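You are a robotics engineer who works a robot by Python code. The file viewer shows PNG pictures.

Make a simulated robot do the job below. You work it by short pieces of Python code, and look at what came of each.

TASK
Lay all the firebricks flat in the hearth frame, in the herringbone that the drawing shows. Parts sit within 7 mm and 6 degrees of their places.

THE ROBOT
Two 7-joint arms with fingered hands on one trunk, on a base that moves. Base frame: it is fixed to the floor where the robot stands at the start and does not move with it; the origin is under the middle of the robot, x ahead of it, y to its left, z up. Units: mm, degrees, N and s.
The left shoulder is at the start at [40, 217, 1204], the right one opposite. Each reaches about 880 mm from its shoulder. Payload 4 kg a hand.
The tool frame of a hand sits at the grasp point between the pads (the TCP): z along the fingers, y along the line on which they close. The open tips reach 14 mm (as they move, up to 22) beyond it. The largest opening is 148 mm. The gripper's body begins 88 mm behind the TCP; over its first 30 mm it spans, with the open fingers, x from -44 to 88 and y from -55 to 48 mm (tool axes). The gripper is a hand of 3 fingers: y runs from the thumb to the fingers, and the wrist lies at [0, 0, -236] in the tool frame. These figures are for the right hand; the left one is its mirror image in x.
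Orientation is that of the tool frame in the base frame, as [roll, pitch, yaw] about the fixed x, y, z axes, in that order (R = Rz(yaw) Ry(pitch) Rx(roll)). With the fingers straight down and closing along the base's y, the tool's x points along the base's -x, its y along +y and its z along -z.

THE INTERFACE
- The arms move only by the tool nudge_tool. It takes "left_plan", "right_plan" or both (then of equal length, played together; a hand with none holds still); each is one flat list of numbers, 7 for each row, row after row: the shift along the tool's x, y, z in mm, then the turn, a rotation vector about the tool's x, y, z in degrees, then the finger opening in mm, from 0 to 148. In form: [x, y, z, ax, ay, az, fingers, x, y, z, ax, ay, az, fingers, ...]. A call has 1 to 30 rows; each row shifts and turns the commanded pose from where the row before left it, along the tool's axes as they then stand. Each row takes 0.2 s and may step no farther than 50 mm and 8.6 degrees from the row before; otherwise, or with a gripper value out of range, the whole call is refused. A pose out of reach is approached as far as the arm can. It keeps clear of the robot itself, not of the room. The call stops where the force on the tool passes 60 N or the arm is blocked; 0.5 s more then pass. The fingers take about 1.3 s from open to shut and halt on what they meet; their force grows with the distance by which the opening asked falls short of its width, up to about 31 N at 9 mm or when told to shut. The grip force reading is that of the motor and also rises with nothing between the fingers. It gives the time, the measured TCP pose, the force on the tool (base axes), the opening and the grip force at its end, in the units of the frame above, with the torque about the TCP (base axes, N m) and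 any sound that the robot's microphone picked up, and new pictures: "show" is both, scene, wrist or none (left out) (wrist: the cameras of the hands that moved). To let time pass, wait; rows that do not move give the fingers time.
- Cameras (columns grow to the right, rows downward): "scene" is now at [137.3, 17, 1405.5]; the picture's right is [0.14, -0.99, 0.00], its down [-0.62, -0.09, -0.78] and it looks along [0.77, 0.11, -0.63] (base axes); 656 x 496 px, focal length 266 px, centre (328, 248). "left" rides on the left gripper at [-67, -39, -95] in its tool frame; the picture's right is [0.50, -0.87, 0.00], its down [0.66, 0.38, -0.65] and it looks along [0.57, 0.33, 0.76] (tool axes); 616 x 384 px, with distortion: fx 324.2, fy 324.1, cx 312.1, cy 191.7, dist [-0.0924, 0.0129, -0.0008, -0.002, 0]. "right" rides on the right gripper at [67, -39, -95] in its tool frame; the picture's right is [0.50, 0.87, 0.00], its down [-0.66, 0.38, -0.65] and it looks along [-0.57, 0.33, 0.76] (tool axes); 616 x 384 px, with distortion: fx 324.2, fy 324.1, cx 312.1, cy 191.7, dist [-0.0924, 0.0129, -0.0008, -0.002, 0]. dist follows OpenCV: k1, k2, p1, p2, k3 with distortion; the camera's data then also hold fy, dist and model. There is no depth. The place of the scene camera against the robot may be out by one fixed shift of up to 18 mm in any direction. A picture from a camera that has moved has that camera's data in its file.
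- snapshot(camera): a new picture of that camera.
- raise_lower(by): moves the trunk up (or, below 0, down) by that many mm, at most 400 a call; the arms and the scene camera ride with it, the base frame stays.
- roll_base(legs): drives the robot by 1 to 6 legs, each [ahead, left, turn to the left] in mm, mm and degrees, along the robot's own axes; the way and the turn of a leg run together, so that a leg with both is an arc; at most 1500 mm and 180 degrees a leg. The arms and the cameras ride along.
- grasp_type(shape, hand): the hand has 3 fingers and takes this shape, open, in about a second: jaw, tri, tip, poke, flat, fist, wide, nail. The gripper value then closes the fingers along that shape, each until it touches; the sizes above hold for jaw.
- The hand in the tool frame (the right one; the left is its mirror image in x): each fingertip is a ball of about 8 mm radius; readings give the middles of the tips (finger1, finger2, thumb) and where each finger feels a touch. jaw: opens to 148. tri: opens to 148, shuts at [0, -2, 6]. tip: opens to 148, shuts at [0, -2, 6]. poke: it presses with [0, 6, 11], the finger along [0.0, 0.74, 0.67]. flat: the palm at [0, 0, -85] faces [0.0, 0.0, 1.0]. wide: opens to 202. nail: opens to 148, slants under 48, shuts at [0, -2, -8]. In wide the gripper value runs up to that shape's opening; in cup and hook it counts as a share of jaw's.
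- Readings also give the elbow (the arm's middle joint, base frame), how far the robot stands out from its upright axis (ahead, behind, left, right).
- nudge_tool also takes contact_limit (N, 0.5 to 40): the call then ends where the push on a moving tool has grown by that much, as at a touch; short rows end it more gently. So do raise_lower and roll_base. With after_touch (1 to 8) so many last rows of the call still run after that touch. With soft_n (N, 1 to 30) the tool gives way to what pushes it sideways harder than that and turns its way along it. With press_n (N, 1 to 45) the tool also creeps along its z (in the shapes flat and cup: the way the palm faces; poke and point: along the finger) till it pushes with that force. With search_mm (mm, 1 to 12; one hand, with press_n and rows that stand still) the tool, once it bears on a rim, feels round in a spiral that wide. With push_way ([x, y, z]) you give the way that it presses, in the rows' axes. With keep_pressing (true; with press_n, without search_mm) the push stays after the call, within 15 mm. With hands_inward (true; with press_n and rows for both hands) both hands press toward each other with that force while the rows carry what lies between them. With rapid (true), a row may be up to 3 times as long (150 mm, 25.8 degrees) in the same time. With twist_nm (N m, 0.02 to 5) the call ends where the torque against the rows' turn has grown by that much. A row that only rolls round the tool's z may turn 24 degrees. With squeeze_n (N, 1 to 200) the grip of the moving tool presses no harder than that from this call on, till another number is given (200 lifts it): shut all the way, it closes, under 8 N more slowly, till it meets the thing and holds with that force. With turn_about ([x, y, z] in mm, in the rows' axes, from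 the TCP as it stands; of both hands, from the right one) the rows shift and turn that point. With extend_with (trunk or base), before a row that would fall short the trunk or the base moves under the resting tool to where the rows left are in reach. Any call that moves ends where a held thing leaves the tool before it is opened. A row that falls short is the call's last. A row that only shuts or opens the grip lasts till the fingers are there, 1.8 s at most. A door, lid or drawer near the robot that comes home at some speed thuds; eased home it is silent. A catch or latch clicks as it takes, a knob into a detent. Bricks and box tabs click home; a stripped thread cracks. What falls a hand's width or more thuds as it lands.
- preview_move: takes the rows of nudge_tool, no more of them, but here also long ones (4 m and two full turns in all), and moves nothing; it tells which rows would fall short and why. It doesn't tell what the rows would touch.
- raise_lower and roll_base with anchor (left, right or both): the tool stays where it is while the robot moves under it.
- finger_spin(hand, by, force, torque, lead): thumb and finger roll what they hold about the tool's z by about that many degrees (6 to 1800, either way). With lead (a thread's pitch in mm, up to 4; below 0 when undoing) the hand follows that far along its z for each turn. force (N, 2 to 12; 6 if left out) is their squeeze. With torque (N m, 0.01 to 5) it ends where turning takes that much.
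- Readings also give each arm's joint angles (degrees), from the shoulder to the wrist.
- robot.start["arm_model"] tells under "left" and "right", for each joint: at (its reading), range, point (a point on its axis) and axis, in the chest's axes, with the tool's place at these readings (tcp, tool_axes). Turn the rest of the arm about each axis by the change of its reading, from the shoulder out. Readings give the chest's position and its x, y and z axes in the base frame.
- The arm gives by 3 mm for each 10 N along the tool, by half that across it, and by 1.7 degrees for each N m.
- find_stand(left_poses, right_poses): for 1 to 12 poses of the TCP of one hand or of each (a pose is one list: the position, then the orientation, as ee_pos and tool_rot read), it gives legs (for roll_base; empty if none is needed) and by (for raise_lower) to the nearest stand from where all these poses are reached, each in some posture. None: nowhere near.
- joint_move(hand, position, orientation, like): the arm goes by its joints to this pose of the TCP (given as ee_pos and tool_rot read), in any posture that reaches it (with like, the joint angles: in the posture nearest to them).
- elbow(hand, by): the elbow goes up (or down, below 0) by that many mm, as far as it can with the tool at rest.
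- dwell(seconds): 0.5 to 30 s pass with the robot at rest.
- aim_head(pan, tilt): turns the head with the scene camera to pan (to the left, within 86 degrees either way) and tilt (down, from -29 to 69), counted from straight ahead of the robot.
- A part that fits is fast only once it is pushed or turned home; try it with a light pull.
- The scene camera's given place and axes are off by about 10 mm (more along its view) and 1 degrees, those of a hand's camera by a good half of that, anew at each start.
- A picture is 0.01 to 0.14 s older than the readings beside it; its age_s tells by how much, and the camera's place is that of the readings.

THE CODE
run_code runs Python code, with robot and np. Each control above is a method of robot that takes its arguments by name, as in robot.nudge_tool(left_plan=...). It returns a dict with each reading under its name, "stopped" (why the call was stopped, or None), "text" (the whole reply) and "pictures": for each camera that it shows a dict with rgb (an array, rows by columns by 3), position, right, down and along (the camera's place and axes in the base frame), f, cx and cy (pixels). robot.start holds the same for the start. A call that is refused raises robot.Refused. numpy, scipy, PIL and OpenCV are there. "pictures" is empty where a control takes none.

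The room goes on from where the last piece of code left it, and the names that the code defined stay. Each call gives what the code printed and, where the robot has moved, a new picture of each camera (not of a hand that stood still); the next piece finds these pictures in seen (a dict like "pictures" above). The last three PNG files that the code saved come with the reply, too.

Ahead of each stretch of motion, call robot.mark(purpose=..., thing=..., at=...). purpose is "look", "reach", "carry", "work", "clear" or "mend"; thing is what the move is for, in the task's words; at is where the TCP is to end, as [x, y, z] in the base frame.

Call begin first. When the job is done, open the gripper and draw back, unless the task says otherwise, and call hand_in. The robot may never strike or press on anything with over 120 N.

Request:
begin()

```text
The code runs in /workdir/runs/start0.
time_s: 0.0
left_ee_pos: [484.4, 435.9, 1177.1]
left_tool_rot: [180.0, -0.1, 180.0]
left_force: [-0.5, -0.2, 0.4]
left_torque: [-0.03, -0.01, 0.02]
left_gripper_width: 147.9
left_gripper_force: 0.2
left_shape: jaw
left_fingertips: [[-71.0, 41.1, 6.7], [71.0, 41.8, 5.7], [-0.6, -81.9, 6.1]]
left_joint angles: [111.7, -9.6, 83.4, 80.2, -62.9, -129.5, 62.6]
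left_elbow: [377.9, 187.4, 1344.6]
right_ee_pos: [383.5, 3.6, 1216.4]
right_tool_rot: [-179.9, -0.2, 179.9]
right_force: [0.2, 0.0, 0.7]
right_torque: [-0.03, -0.01, -0.02]
right_gripper_width: 148.1
right_gripper_force: 0.1
right_shape: jaw
right_fingertips: [[70.7, 41.1, 5.5], [-70.8, 40.9, 6.1], [-0.3, -82.1, 6.0]]
right_joint angles: [123.7, 13.2, -86.0, 97.7, -96.0, 118.7, 137.5]
right_elbow: [340.2, -269.8, 1407.1]
trunk travel left (down, up): [-375.0, 131.0]
robot x, y, heading: [1.7, 0.5, 0.2]
stands out: [579.0, 276.0, 495.0, 325.0]
chest position: [6.5, 0.0, 1203.0]
chest axes: [[1.0, 0.0, -0.0047], [0.0, 1.0, -0.0007], [0.0047, 0.0007, 1.0]]
head pan, tilt: [8.3, 38.6]
at 0 s; pictures: scene, right, left
```

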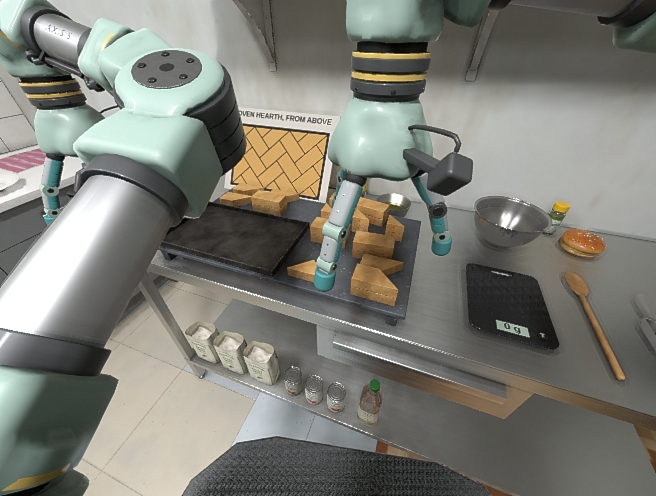

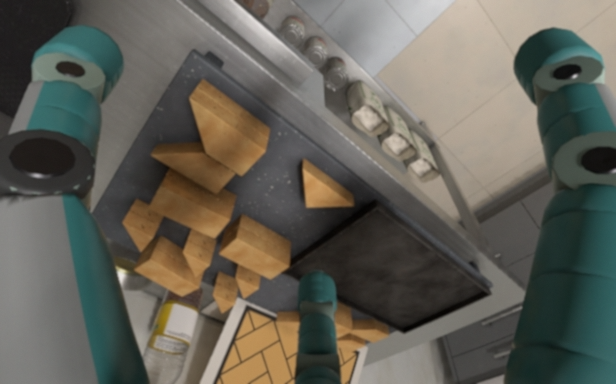

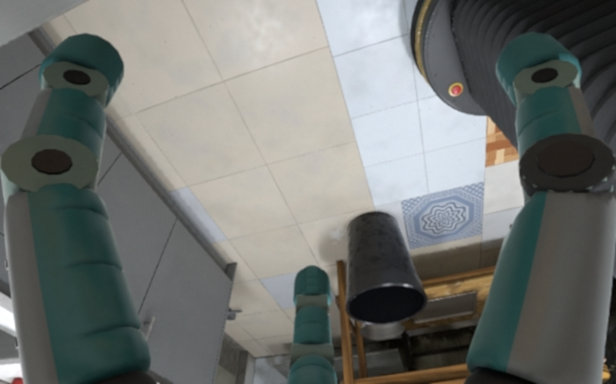

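```python
import numpy as np, cv2, json
from PIL import Image
S=robot.start
print(S.keys())
print(S['text'] if 'text' in S else '')
for k,p in S['pictures'].items():
    print(k,{a:(b if a!='rgb' else b.shape) for a,b in p.items()})
print(S['arm_model'])
def crop(p,box,sc,name):
    im=Image.fromarray(p['rgb'] if isinstance(p,dict) else p).crop(box)
    im=im.resize((int(im.width*sc),int(im.height*sc)),Image.BICUBIC); im.save(name)
crop(S['pictures']['scene'],(140,90,440,340),4,'a.png')
crop(S['pictures']['right'],(80,30,520,384),2.6,'b.png')
```

```text
dict_keys(['stopped', 'text', 'time_s', 'left_ee_pos', 'left_tool_rot', 'left_force', 'left_torque', 'left_gripper_width', 'left_gripper_force', 'left_shape', 'left_fingertips', 'left_joint angles', 'left_elbow', 'right_ee_pos', 'right_tool_rot', 'right_force', 'right_torque', 'right_gripper_width', 'right_gripper_force', 'right_shape', 'right_fingertips', 'right_joint angles', 'right_elbow', 'trunk travel left (down, up)', 'robot x, y, heading', 'stands out', 'chest position', 'chest axes', 'head pan, tilt', 'pictures', 'arm_model'])
time_s: 0.0
left_ee_pos: [484.4, 435.9, 1177.1]
left_tool_rot: [180.0, -0.1, 180.0]
left_force: [-0.5, -0.2, 0.4]
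left_torque: [-0.03, -0.01, 0.02]
left_gripper_width: 147.9
left_gripper_force: 0.2
left_shape: jaw
left_fingertips: [[-71.0, 41.1, 6.7], [71.0, 41.8, 5.7], [-0.6, -81.9, 6.1]]
left_joint angles: [111.7, -9.6, 83.4, 80.2, -62.9, -129.5, 62.6]
left_elbow: [377.9, 187.4, 1344.6]
right_ee_pos: [383.5, 3.6, 1216.4]
right_tool_rot: [-179.9, -0.2, 179.9]
right_force: [0.2, 0.0, 0.7]
right_torque: [-0.03, -0.01, -0.02]
right_gripper_width: 148.1
right_gripper_force: 0.1
right_shape: jaw
right_fingertips: [[70.7, 41.1, 5.5], [-70.8, 40.9, 6.1], [-0.3, -82.1, 6.0]]
right_joint angles: [123.7, 13.2, -86.0, 97.7, -96.0, 118.7, 137.5]
right_elbow: [340.2, -269.8, 1407.1]
trunk travel left (down, up): [-375.0, 131.0]
robot x, y, heading: [1.7, 0.5, 0.2]
stands out: [579.0, 276.0, 495.0, 325.0]
chest position: [6.5, 0.0, 1203.0]
chest axes: [[1.0, 0.0, -0.0047], [0.0, 1.0, -0.0007], [0.0047, 0.0007, 1.0]]
head pan, tilt: [8.3, 38.6]
scene {'position': array([ 137.3,   17. , 1405.5]), 'right': array([ 0.1439, -0.9896,  0.    ]), 'down': array([-0.6211, -0.0903, -0.7785]), 'along': array([ 0.7704,  0.1121, -0.6276]), 'f': 266.2, 'cx': 328.0, 'cy': 248.0, 'age_s': 0.021, 'rgb': (496, 656, 3)}
right {'position': array([ 315.9,  -35.1, 1311.9]), 'right': array([-0.4996,  0.8663,  0.0014]), 'down': array([0.6563, 0.3774, 0.6534]), 'along': array([ 0.5654,  0.3273, -0.7571]), 'f': 324.2, 'cx': 312.1, 'cy': 191.7, 'fy': 324.1, 'dist': array([-0.0924,  0.0129, -0.0008, -0.002 ,  0.    ]), 'model': 'radial', 'age_s': 0.021, 'rgb': (384, 616, 3)}
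left {'position': array([ 553. ,  396.9, 1272.6]), 'right': array([-5.003e-01, -8.658e-01, -1.000e-04]), 'down': array([-0.6552,  0.3786,  0.6537]), 'along': array([-0.566 ,  0.3271, -0.7568]), 'f': 324.2, 'cx': 312.1, 'cy': 191.7, 'fy': 324.1, 'dist': array([-0.0924,  0.0129, -0.0008, -0.002 ,  0.    ]), 'model': 'radial', 'age_s': 0.025, 'rgb': (384, 616, 3)}
{'left': {'at': [111.72, -9.64, 83.38, 80.18, -62.93, -129.55, 62.62], 'range': [[-66.0, 170.0], [-23.0, 147.0], [-147.0, 147.0], [2.0, 144.0], [-164.0, 164.0], [-164.0, 164.0], [-172.0, 172.0]], 'point': [[34.3, 145.6, 1.1], [34.3, 215.7, 1.1], [134.5, 197.4, 41.6], [371.6, 184.0, 141.0], [421.7, 257.2, 171.5], [471.8, 434.0, 215.0], [472.2, 434.1, 160.0]], 'axis': [[0.0, -1.0, -0.0007], [-0.3744, -0.0006, 0.9273], [-0.9142, 0.1676, -0.369], [-0.3898, -0.1143, 0.9138], [-0.2653, -0.9363, -0.2303], [0.3937, -0.7695, 0.5029], [-0.0085, -0.0008, 1.0]], 'slides': [False, False, False, False, False, False, False], 'tcp': [473.8, 434.2, -20.6], 'tool_axes': [[-1.0, 0.0004, -0.0085], [0.0004, 1.0, 0.0008], [0.0085, 0.0008, -1.0]]}, 'right': {'at': [123.67, 13.21, -86.02, 97.73, -96.04, 118.65, 137.47], 'range': [[-66.0, 170.0], [-23.0, 147.0], [-147.0, 147.0], [2.0, 144.0], [-164.0, 164.0], [-164.0, 164.0], [-172.0, 172.0]], 'point': [[34.3, -147.2, 0.9], [34.3, -217.4, 0.8], [122.8, -242.5, 60.4], [333.9, -271.8, 204.9], [362.1, -186.4, 231.6], [369.8, 1.1, 252.6], [370.2, 1.2, 197.6]], 'axis': [[0.0, -1.0, -0.0007], [0.5583, 0.0006, -0.8297], [0.8077, -0.2289, 0.5433], [-0.5701, -0.0681, 0.8188], [0.0405, 0.993, 0.1108], [-0.6345, 0.5858, -0.5043], [0.0075, 0.0011, -1.0]], 'slides': [False, False, False, False, False, False, False], 'tcp': [371.5, 1.4, 16.9], 'tool_axes': [[-1.0, -0.0001, -0.0075], [-0.0001, 1.0, 0.0011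], [0.0075, 0.0011, -1.0]]}}
at 0 s; pictures: a.png, b.png
```

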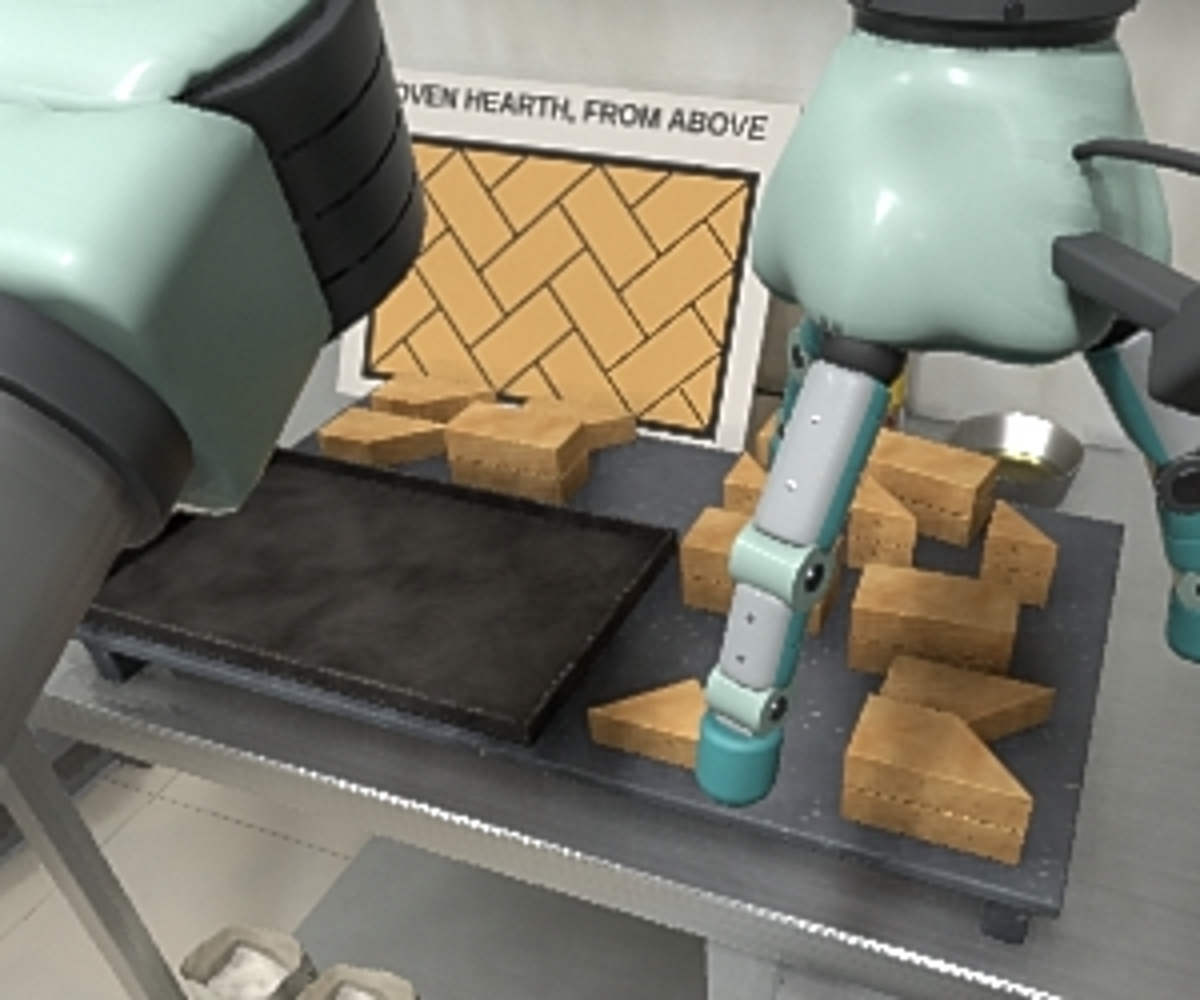

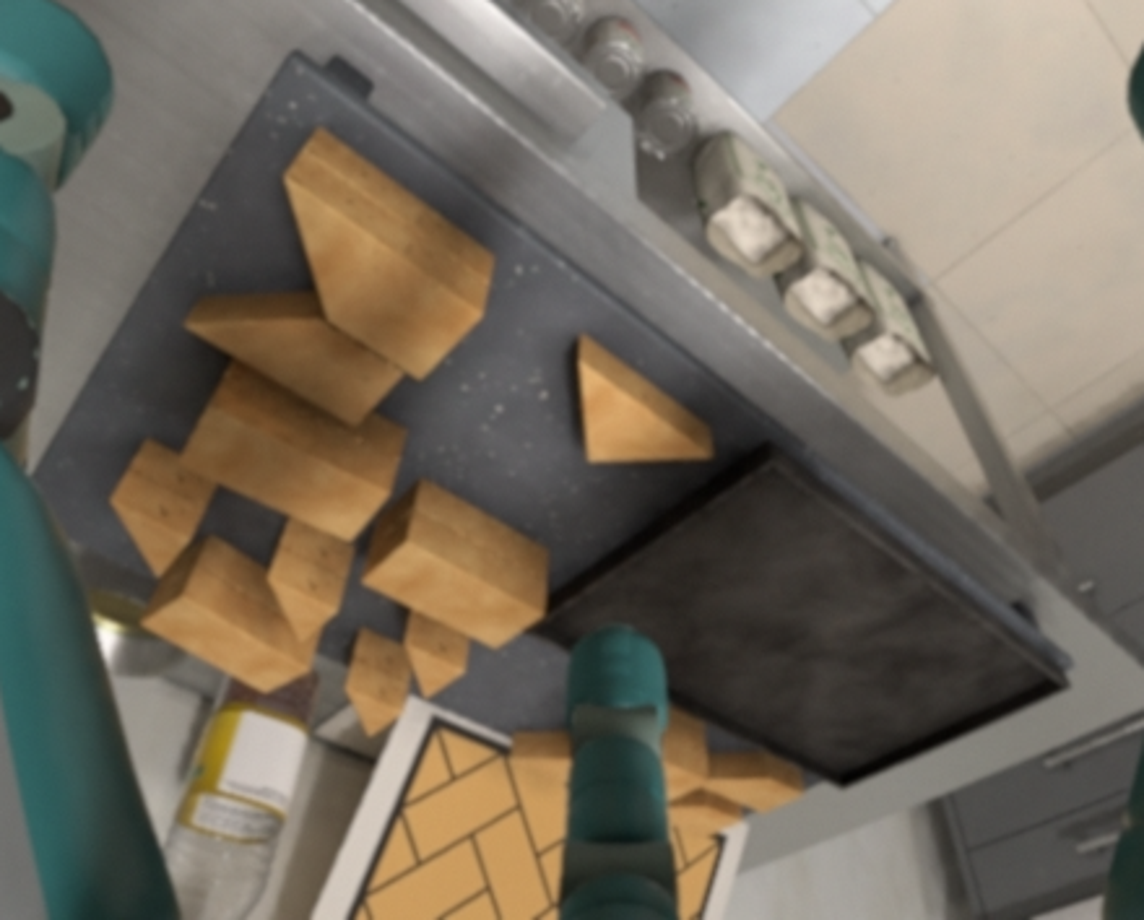

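```python
from scipy.spatial.transform import Rotation as Rot
def Kof(p): return np.array([[p['f'],0,p['cx']],[0,p.get('fy',p['f']),p['cy']],[0,0,1.]])
def Rof(p):
    R=np.array([p['right'],p['down'],p['along']],float)
    u,s,vt=np.linalg.svd(R); return u@vt
def ray(p,uv):
    uv=np.array(uv,float).reshape(-1,1,2)
    d=np.array(p['dist'],float) if 'dist' in p else None
    n=cv2.undistortPointsIter(uv,Kof(p),d if d is not None else np.zeros(5),None,None,(3,50,1e-9)).reshape(-1,2)
    v=np.c_[n,np.ones(len(n))]@Rof(p)
    return v/np.linalg.norm(v,axis=1)[:,None]
def proj(p,X):
    X=np.array(X,float).reshape(-1,3)
    c=(X-p['position'])@Rof(p).T
    x=c[:,0]/c[:,2]; y=c[:,1]/c[:,2]
    if 'dist' in p:
        k1,k2,p1,p2,k3=p['dist']; r2=x*x+y*y
        r2c=np.minimum(r2,3.0)
        f=1+k1*r2c+k2*r2c**2+k3*r2c**3
        x,y=x*f+2*p1*x*y+p2*(r2+2*x*x), y*f+p1*(r2+2*y*y)+2*p2*x*y
    return np.c_[p['f']*x+p['cx'],p.get('fy',p['f'])*y+p['cy']]
def onz(p,uv,z):
    v=ray(p,uv); t=(z-p['position'][2])/v[:,2]
    return p['position']+v*t[:,None]
def tri(obs):
    A=np.zeros((3,3));b=np.zeros(3)
    for p,uv in obs:
        v=ray(p,uv)[0]; M=np.eye(3)-np.outer(v,v); A+=M;b+=M@p['position']
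    X=np.linalg.solve(A,b)
    return X,[np.round(proj(p,X)[0]-uv,1) for p,uv in obs]
s0=S['pictures']['scene']; r0=S['pictures']['right']
A=lambda x,y:np.array([140+x/4-.5,90+y/4-.5]); B=lambda x,y:np.array([80+x/2.6-.5,30+y/2.6-.5])
for n,a,b in [('slab NR',A(1060,912),B(298,52)),('frame NR',A(532,728),B(772,450)),('frame FR',A(675,532),B(535,625)),
  ('trap top NR',A(1032,797),B(285,178)),('trap top NL',A(843,763),B(487,313)),('trap top FL',A(870,695),B(420,380)),('tri left',A(588,710),B(712,458)),('tri far',A(698,680),B(588,463)),
  ('trap2 tip',A(1055,690),B(186,326)),('draw BR',A(712,438),B(438,718))]:
    print(n,*tri([(s0,a),(r0,b)]))
np.set_printoptions(precision=1,suppress=True,linewidth=160)
```

```text
slab NR [ 449.07982342  -80.37103514 1006.02066563] [array([1.8, 0.5]), array([3.1, 2.2])]
frame NR [532.54829954 193.2894632  995.66423678] [array([1.7, 2.9]), array([1.5, 5.2])]
frame FR [736.19761937 156.67463501 992.57730127] [array([0.9, 2.7]), array([0.5, 4.7])]
trap top NR [ 468.63124739  -62.28220474 1057.10325238] [array([2.7, 0.8]), array([4.8, 3.6])]
trap top NL [ 507.53144968   22.8924207  1023.68998532] [array([1.8, 1.6]), array([2.3, 3.8])]
trap top FL [ 546.54562037   11.66504375 1034.10094025] [array([2.2, 2. ]), array([2.9, 4.7])]
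tri left [550.83991843 167.27422427 997.01522482] [array([1.4, 2.4]), array([1.2, 4.4])]
tri far [583.42152612 111.45519571 999.0111183 ] [array([1.2, 2. ]), array([1.1, 3.8])]
trap2 tip [ 553.66286549  -80.12535204 1046.65933261] [array([2.4, 0.7]), array([4.2, 2.8])]
draw BR [969.80017449 174.94494336 939.01316422] [array([0.3, 2. ]), array([-0.3,  3.2])]
at 0 s; pictures: none, as the robot has not moved
```

```python
def snap(cam,n=4):
    ps=[]
    for i in range(n):
        r=robot.snapshot(camera=cam); ps.append(r['pictures'][cam])
    p=dict(ps[-1]); p['rgb']=np.clip(np.mean([q['rgb'].astype(float) for q in ps],0)+.5,0,255).astype(np.uint8)
    print(cam,'diff',np.std(ps[0]['rgb'].astype(float)-ps[-1]['rgb']), [q['position'] for q in ps[:2]])
    return p
s0=snap('scene'); r0=snap('right')
crop(s0,(215,100,345,225),8,'a.png')
crop(s0,(280,180,430,320),7,'b.png')
Image.fromarray(s0['rgb']).resize((1312,992),Image.BICUBIC).save('c.png')
```

```text
scene diff 1.157595262331828 [array([ 137.3,   17. , 1405.5]), array([ 137.3,   17. , 1405.5])]
right diff 2.454102334659967 [array([ 315.9,  -35.1, 1311.9]), array([ 315.9,  -35.1, 1311.9])]
at 0 s; pictures: a.png, b.png, c.png
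```

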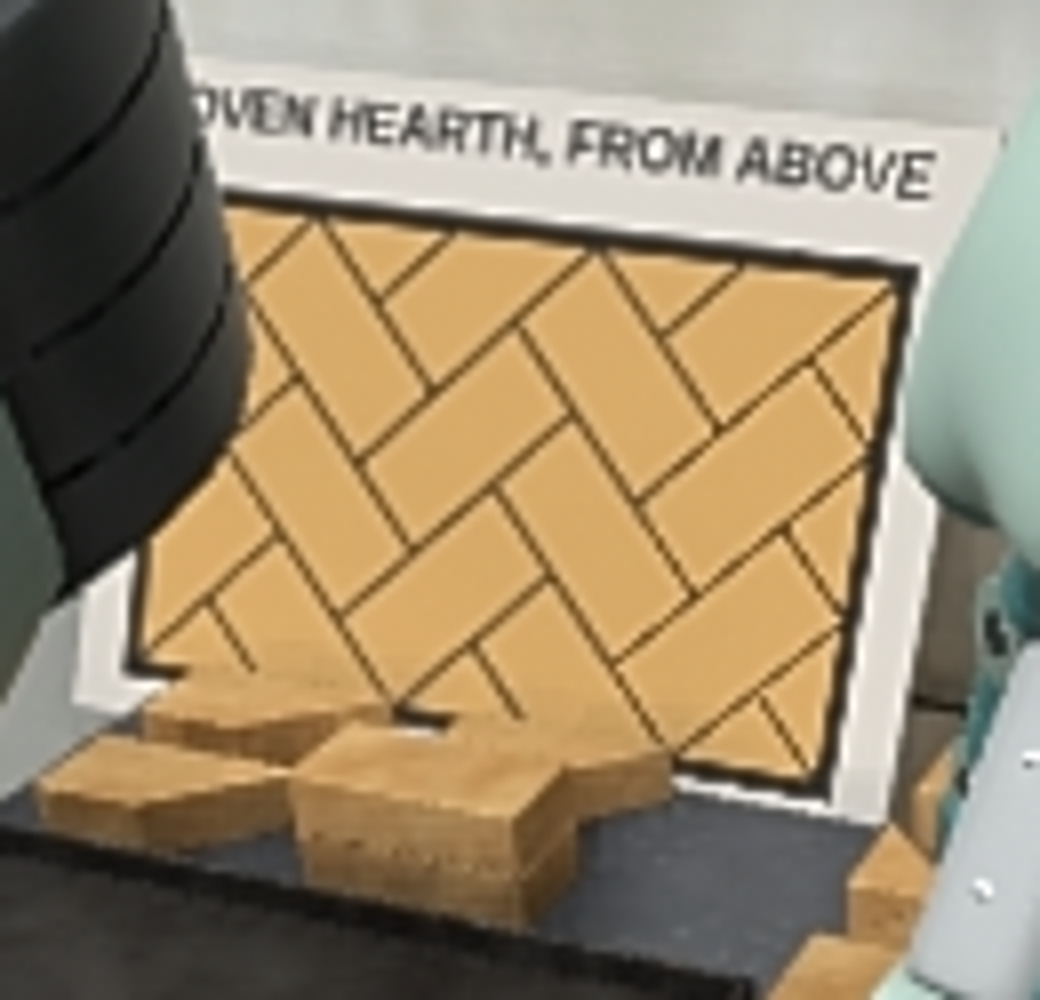

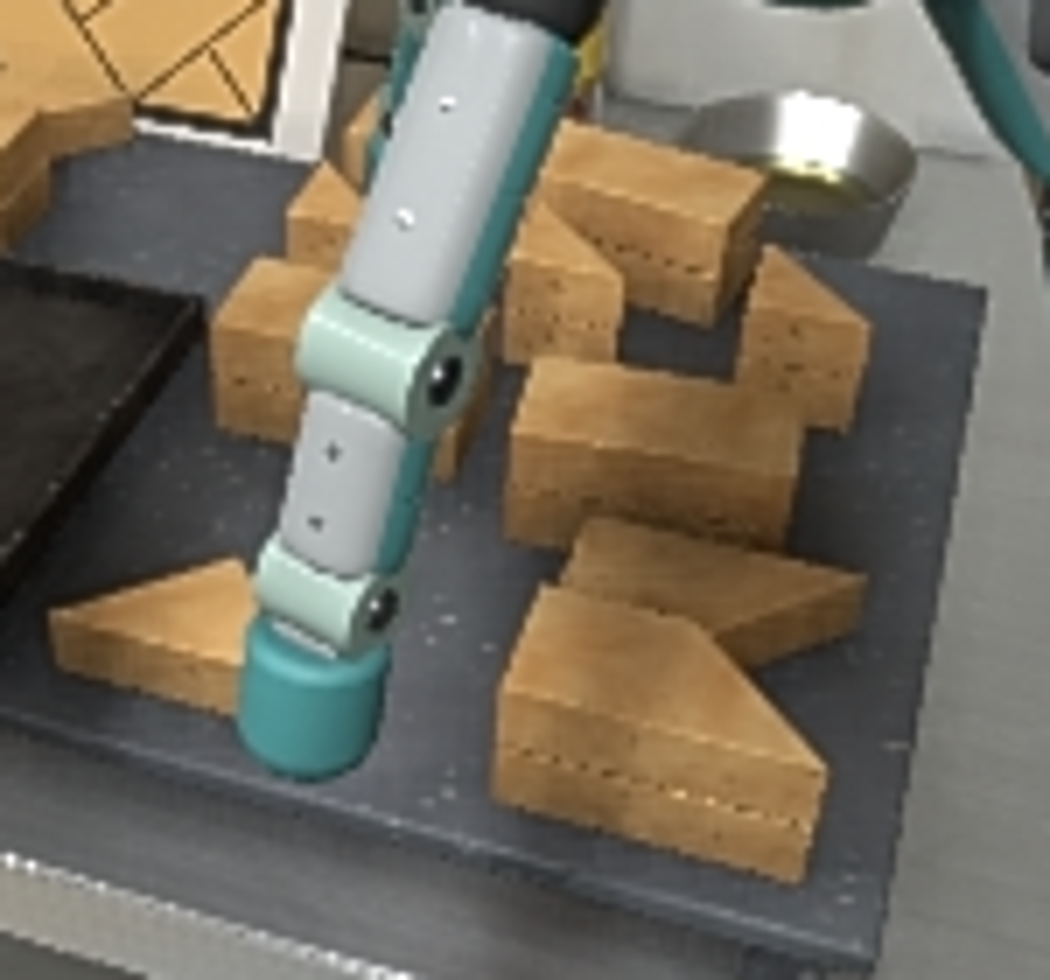

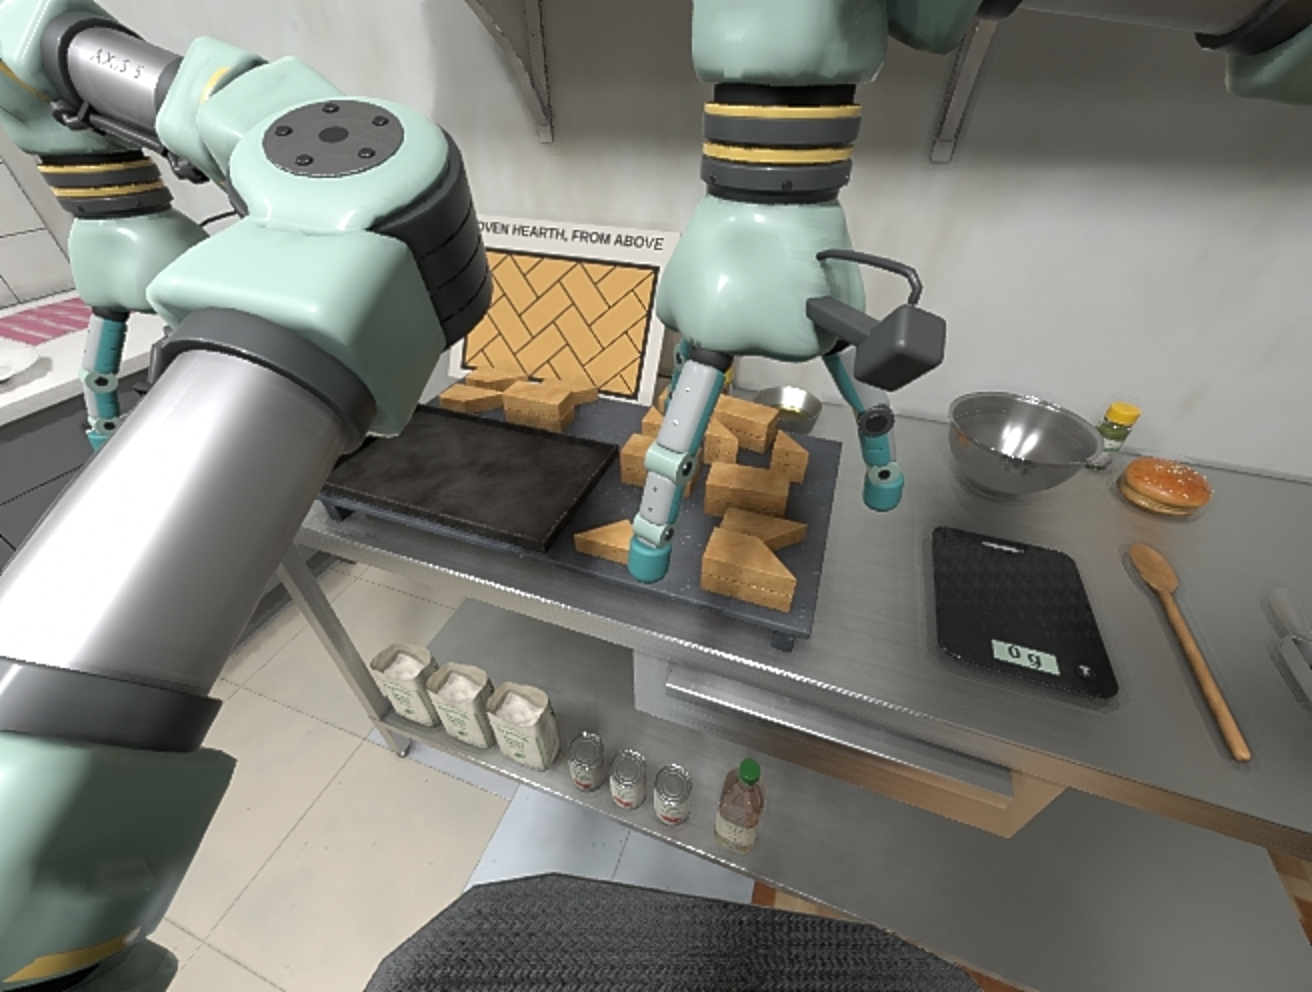

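```python
C=lambda x,y:np.array([x/2-.5,y/2-.5])
print('foot',onz(s0,C(402,755),0))
for z in (850,880,900,920,950):
    e=onz(s0,[C(290,538),C(790,698),C(1290,862)],z); print(z,'edge',e.round(0).tolist(), np.degrees(np.arctan2(*(e[0]-e[2])[[0,1]])))
for z in (900,930,950,980):
    print(z)
    print(' scene',onz(s0,[A(1060,912),A(1124,524),A(532,728),A(675,532),A(280,452)],z)[:,:2].round(0).tolist())
    print(' right',onz(r0,[B(298,52),B(35,480),B(772,450),B(535,625),B(842,785),B(1066,683)],z)[:,:2].round(0).tolist())
for z in (150,200,250): print('shelf',z,onz(s0,[C(385,722),C(1040,990)],z))
print('base',onz(s0,[C(555,873),C(880,920)],300),onz(s0,[C(555,873),C(880,920)],900))
crop(s0,(130,230,330,420),5,'a.png')
```

```text
foot [[697.5 775.5   0. ]]
850 edge [[641.0, 653.0, 850.0], [482.0, -85.0, 850.0], [384.0, -522.0, 850.0]] 12.337822605559811
880 edge [[614.0, 619.0, 880.0], [463.0, -80.0, 880.0], [371.0, -493.0, 880.0]] 12.337822605559815
900 edge [[596.0, 596.0, 900.0], [451.0, -76.0, 900.0], [362.0, -473.0, 900.0]] 12.33782260555982
920 edge [[577.0, 573.0, 920.0], [439.0, -72.0, 920.0], [353.0, -454.0, 920.0]] 12.337822605559817
950 edge [[550.0, 539.0, 950.0], [420.0, -67.0, 950.0], [340.0, -425.0, 950.0]] 12.337822605559808
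900
 scene [[533.0, -102.0], [954.0, -189.0], [635.0, 242.0], [886.0, 194.0], [968.0, 598.0]]
 right [[494.0, -100.0], [875.0, -183.0], [589.0, 252.0], [843.0, 204.0], [943.0, 622.0], [688.0, 678.0]]
930
 scene [[509.0, -95.0], [906.0, -176.0], [605.0, 229.0], [842.0, 184.0], [919.0, 563.0]]
 right [[481.0, -96.0], [834.0, -172.0], [570.0, 231.0], [805.0, 186.0], [898.0, 574.0], [661.0, 626.0]]
950
 scene [[493.0, -90.0], [874.0, -168.0], [586.0, 220.0], [812.0, 177.0], [886.0, 540.0]]
 right [[473.0, -92.0], [807.0, -165.0], [556.0, 217.0], [779.0, 175.0], [867.0, 543.0], [643.0, 592.0]]
980
 scene [[470.0, -83.0], [825.0, -156.0], [556.0, 207.0], [768.0, 166.0], [836.0, 506.0]]
 right [[460.0, -88.0], [766.0, -154.0], [536.0, 197.0], [741.0, 157.0], [821.0, 495.0], [616.0, 540.0]]
shelf 150 [[ 707.4  777.5  150. ]
 [ 415.5 -619.3  150. ]]
shelf 200 [[ 684.7  747.2  200. ]
 [ 404.4 -594.   200. ]]
shelf 250 [[ 662.   716.9  250. ]
 [ 393.3 -568.6  250. ]]
base [[ 422.9  240.3  300. ]
 [ 436.5 -314.9  300. ]] [[ 267.9  119.1  900. ]
 [ 274.1 -134.8  900. ]]
at 0 s; pictures: a.png
```

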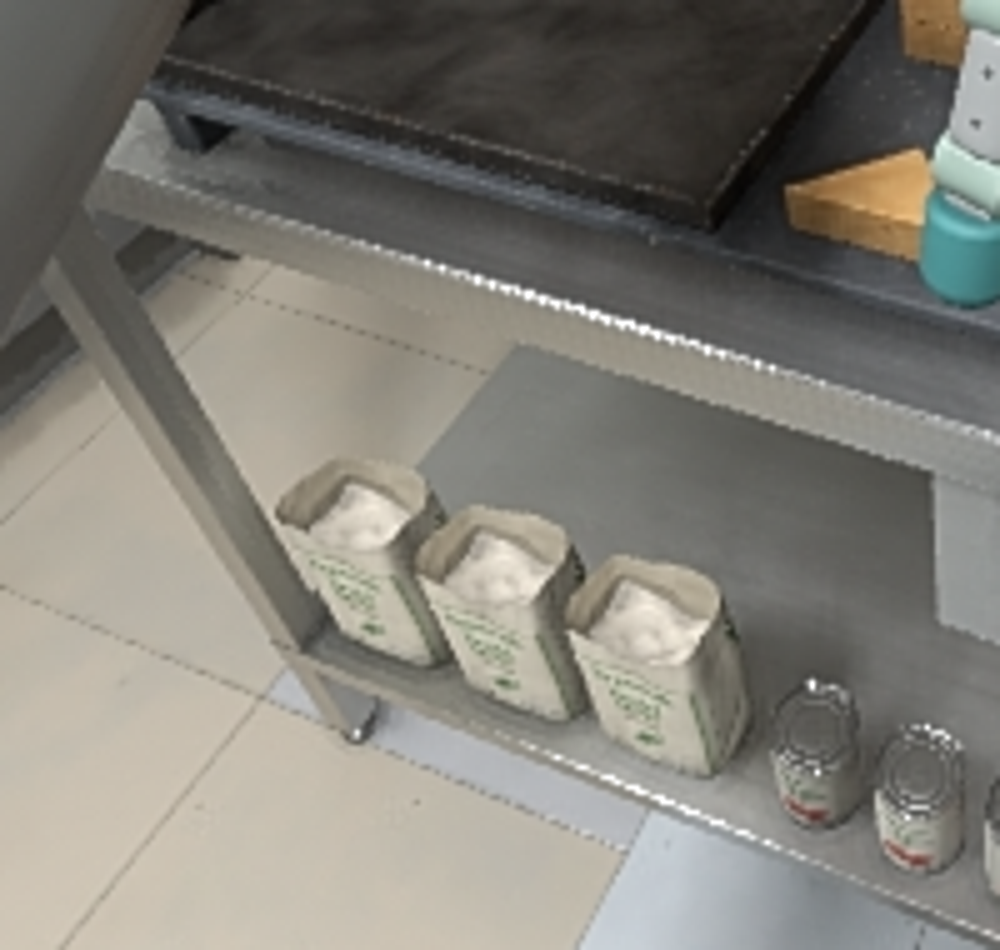

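```python
import time
l0=snap('left')
crop(l0,(380,0,616,200),4,'a.png')
for z in (50,150,250):
    P=onz(l0,[(412,10),(410,35),(418,65),(435,95),(460,113),(485,119)],z); print(z,P[:,:2].round(0).tolist(),np.linalg.norm(P[:,:2],axis=1))
AM=S['arm_model']
def fk(side,q,full=False):
    m=AM[side]; T=np.eye(4); pts=[]
    for i in range(7):
        a=np.array(m['axis'][i]);a/=np.linalg.norm(a);p=np.array(m['point'][i])
        pts.append(T[:3,:3]@p+T[:3,3])
        R=Rot.from_rotvec(a*np.radians(q[i]-m['at'][i])).as_matrix()
        M=np.eye(4);M[:3,:3]=R;M[:3,3]=p-R@p;T=T@M
    P=T[:3,:3]@np.array(m['tcp'])+T[:3,3]; R=T[:3,:3]@np.array(m['tool_axes']).T
    return (P,R,np.array(pts)) if full else (P,R)
for q4 in (2,5,10,15,20,30,40,144):
    q=list(AM['left']['at']);q[3]=q4;P,R,pts=fk('left',q,True);print(q4,np.linalg.norm(pts[5]-pts[1]))
print(fk('left',[0,0,0,0,0,0,0],True))
help(robot.find_stand)
```

```text
left diff 3.6212271869626136 [array([ 553. ,  396.9, 1272.6]), array([ 553. ,  396.9, 1272.6])]
50 [[182.0, 212.0], [106.0, 248.0], [-13.0, 259.0], [-163.0, 237.0], [-294.0, 166.0], [-376.0, 75.0]] [279.8 269.6 259.  288.2 338.1 383.9]
150 [[213.0, 227.0], [143.0, 260.0], [34.0, 270.0], [-105.0, 250.0], [-225.0, 185.0], [-300.0, 102.0]] [311.3 296.7 272.1 271.5 291.4 317.2]
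250 [[243.0, 242.0], [179.0, 272.0], [80.0, 281.0], [-46.0, 263.0], [-156.0, 204.0], [-224.0, 128.0]] [343.2 326.  292.4 267.5 256.7 258.3]
2 643.9366087283285
5 645.0080669022153
10 645.8292558386621
15 645.4435072053552
20 643.8515955955999
30 637.0644943494308
40 625.5225495695233
144 269.1929999651479
(array([  38.3,  216.6, -877.4]), array([[ 0.,  1.,  0.],
       [ 1., -0.,  0.],
       [ 0.,  0., -1.]]), array([[  34.3,  145.6,    1.1],
       [  34.3,  215.7,    1.2],
       [  34.8,  215.9, -108.4],
       [  66.1,  216.1, -364. ],
       [  36.4,  216.2, -453. ],
       [  37.3,  216.4, -641.8],
       [  37.5,  216.5, -696.8]]))
Help on function call in module __main__:

call(**given)
at 0 s; pictures: a.png
```

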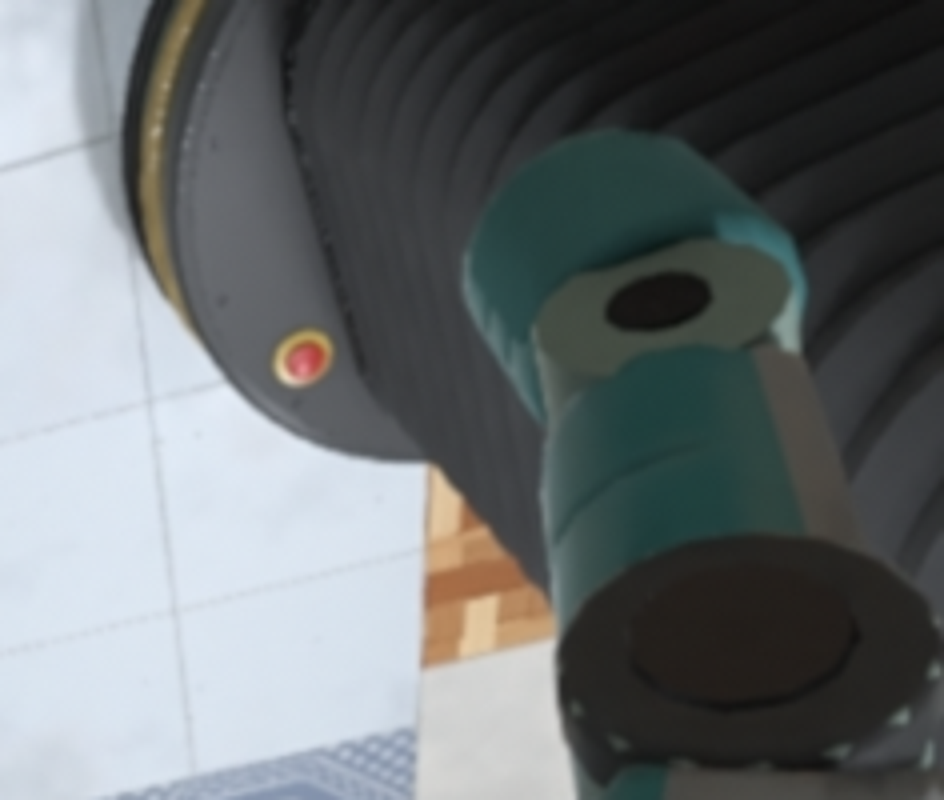

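```python
th=np.radians(-12.3); ea=np.array([np.cos(th),np.sin(th),0]); eb=np.array([-np.sin(th),np.cos(th),0])
ab=lambda P:np.c_[np.atleast_2d(P)@ea,np.atleast_2d(P)@eb,np.atleast_2d(P)[:,2]]
def onplane(p,uv,n,d):
    v=ray(p,uv); t=(d-p['position']@n)/(v@n); return p['position']+v*t[:,None]
for zb,zs in ((850,890),(900,940)):
    print('bench',zb,'edge',ab(onz(s0,[C(790,698)],zb)),'back',ab(onz(s0,[C(1300,475),C(900,415)],zb)))
    w=ab(onz(s0,[C(1300,475)],zb))[0,0]
    print(' brackets',ab(onplane(s0,[C(545,140),C(940,160)],ea,w)))
    print(' slab',ab(onz(s0,[A(1060,912),A(1124,524),A(740,450)],zs)).round(0).tolist())
    print(' frame',ab(onz(s0,[A(532,728),A(675,532),A(280,452)],zs+12)).round(0).tolist())
    print(' far whole',ab(onz(s0,[A(930,458)],zs+62)),'back traps',ab(onz(s0,[A(420,392),A(580,412),A(370,425)],zs+31)), 'far tri',ab(onz(s0,[A(775,435)],zs+62)))
    d=ab(onz(s0,[A(740,450)],zs))[0,0]
    print(' board',ab(onplane(s0,[A(800,105),A(740,450),A(340,390)],ea,d)).round(0).tolist())
    print(' handle',ab(onz(s0,[C(668,685),C(1010,800)],zb-80)).round(0).tolist(), ab(onz(s0,[C(668,685),C(1010,800)],zb-110)).round(0).tolist())
print('counter',ab(onz(s0,[C(0,400),C(150,335)],900)))
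```

```text
bench 850 edge [[489.1  19.6 850. ]] back [[1229.  -745.2  850. ]
 [1202.5  -85.1  850. ]]
 brackets [[1229.   693.5 1294.9]
 [1229.   -26.2 1290.5]]
 slab [[550.0, 13.0, 890.0], [989.0, 19.0, 890.0], [994.0, 385.0, 890.0]]
 frame [[567.0, 371.0, 902.0], [822.0, 377.0, 902.0], [816.0, 787.0, 902.0]]
 far whole [[934.1 187.  952. ]] back traps [[939.1 709.6 921. ]
 [957.2 537.9 921. ]
 [862.6 713.8 921. ]] far tri [[925.9 324.6 952. ]]
 board [[994.0, 331.0, 1205.0], [994.0, 385.0, 890.0], [994.0, 863.0, 872.0]]
 handle [[503.0, 170.0, 770.0], [503.0, -235.0, 770.0]] [[520.0, 176.0, 740.0], [521.0, -248.0, 740.0]]
bench 900 edge [[456.8  22.  900. ]] back [[1130.1 -674.   900. ]
 [1106.   -73.3  900. ]]
 brackets [[1130.1  635.2 1304.9]
 [1130.1  -19.7 1300.8]]
 slab [[509.0, 16.0, 940.0], [906.0, 21.0, 940.0], [910.0, 352.0, 940.0]]
 frame [[524.0, 338.0, 952.0], [753.0, 345.0, 952.0], [748.0, 714.0, 952.0]]
 far whole [[ 845.5  171.5 1002. ]] back traps [[855.7 641.1 971. ]
 [871.9 487.2 971. ]
 [787.1 644.8 971. ]] far tri [[ 838.2  293.9 1002. ]]
 board [[910.0, 304.0, 1224.0], [910.0, 352.0, 940.0], [910.0, 784.0, 924.0]]
 handle [[473.0, 160.0, 820.0], [474.0, -213.0, 820.0]] [[491.0, 166.0, 790.0], [491.0, -226.0, 790.0]]
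counter [[ 549.1 1574.7  900. ]
 [ 871.9 1640.2  900. ]]
at 0 s; pictures: none, as the robot has not moved
```

```python
LOG=[]
def keep(r,tag):
    global cur
    cur=r
    return r
VIEWS={'s0':s0,'r0':r0}
r0['tcp']=np.array(S['right_ee_pos']); r0['rpy']=np.array(S['right_tool_rot'])
def brief(r):
    print('t',r['time_s'],'stopped',r['stopped'],'| pos',r['right_ee_pos'],'rot',r['right_tool_rot'],'F',r['right_force'],'T',r['right_torque'],'w',r['right_gripper_width'],'gf',r['right_gripper_force'])
robot.mark(purpose='reach',thing='firebricks',at=[552,305,1216])
cur=robot.roll_base(legs=[[168,301,0]])
print(cur['text'])
s1=snap('scene'); r1=snap('right')
r1['tcp']=np.array(cur['right_ee_pos']); r1['rpy']=np.array(cur['right_tool_rot'])
Image.fromarray(s1['rgb']).resize((1312,992),Image.BICUBIC).save('a.png')
Image.fromarray(r1['rgb']).resize((1232,768),Image.BICUBIC).save('b.png')
```

```text
time_s: 2.4
left_ee_pos: [645.9, 736.2, 1180.0]
left_tool_rot: [179.9, 0.0, 180.0]
left_force: [0.2, -0.3, 0.2]
left_torque: [0.02, 0.0, -0.03]
left_gripper_width: 147.9
left_gripper_force: 0.1
left_shape: jaw
left_fingertips: [[-71.0, 41.1, 6.7], [71.0, 41.8, 5.7], [-0.6, -81.9, 6.1]]
left_joint angles: [111.8, -9.8, 83.4, 80.2, -63.0, -129.6, 62.7]
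left_elbow: [543.5, 487.2, 1344.0]
right_ee_pos: [545.4, 304.1, 1217.0]
right_tool_rot: [180.0, -0.2, 180.0]
right_force: [-0.4, -0.2, 0.1]
right_torque: [0.03, 0.05, 0.02]
right_gripper_width: 148.1
right_gripper_force: 0.1
right_shape: jaw
right_fingertips: [[70.7, 41.1, 5.5], [-70.8, 40.9, 6.1], [-0.3, -82.1, 6.0]]
right_joint angles: [123.7, 13.4, -86.0, 97.9, -96.0, 118.7, 137.5]
right_elbow: [503.9, 31.6, 1407.3]
trunk travel left (down, up): [-375.0, 131.0]
robot x, y, heading: [165.0, 301.7, 0.3]
stands out: [578.0, 276.0, 492.0, 329.0]
chest position: [166.9, 302.0, 1204.5]
chest axes: [[1.0, 0.0017, -0.0035], [-0.0017, 1.0, 0.0012], [0.0035, -0.0012, 1.0]]
head pan, tilt: [8.3, 38.6]
scene diff 1.1575190805045694 [array([ 299.7,  318.3, 1405.7]), array([ 299.7,  318.3, 1405.7])]
right diff 1.718062252941982 [array([ 478.2,  265.8, 1312.6]), array([ 478.2,  265.8, 1312.6])]
at 2 s; pictures: scene, right, left, a.png, b.png
```

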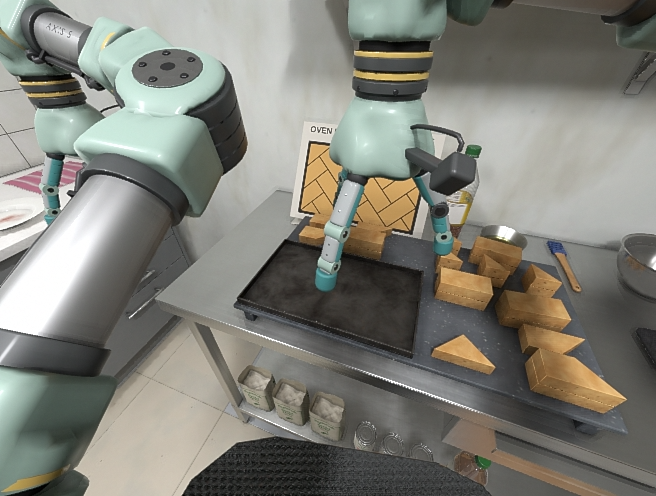

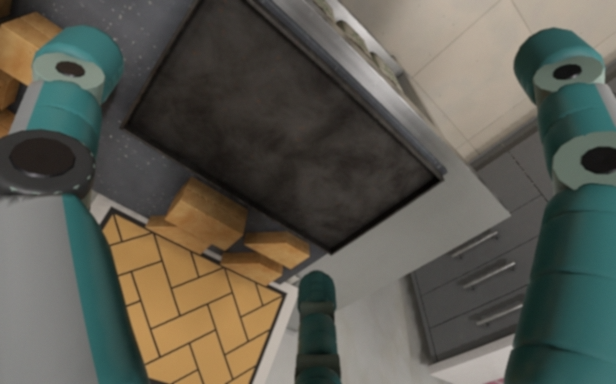

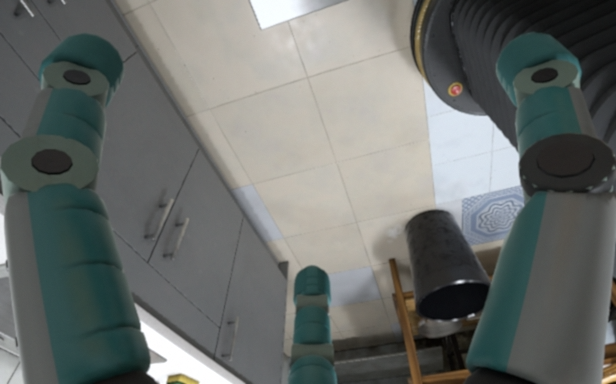

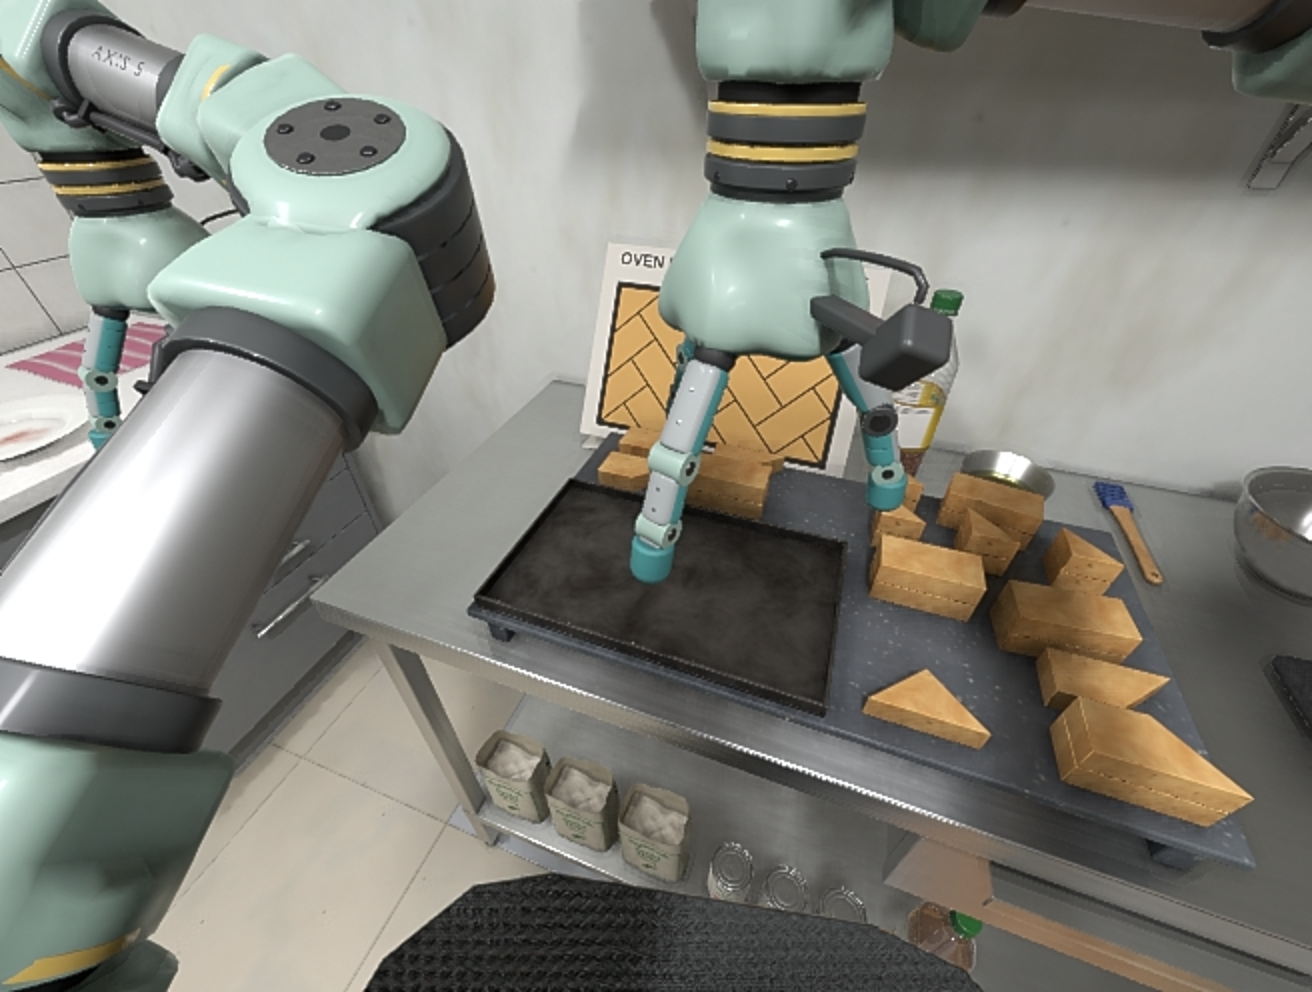

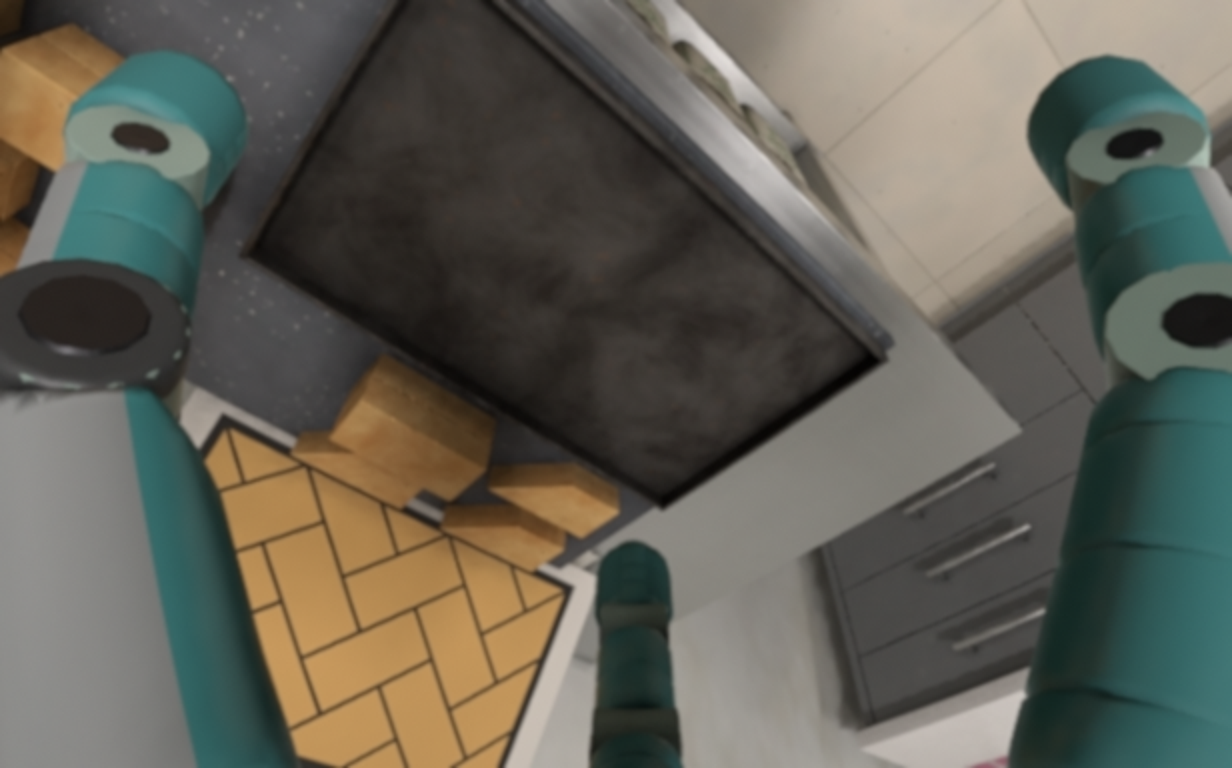

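```python
crop(s1,(420,220,640,440),5,'a.png')
crop(s1,(140,180,440,380),4,'b.png')
crop(s1,(280,110,440,270),6,'c.png')
```

```text
at 2 s; pictures: a.png, b.png, c.png
```

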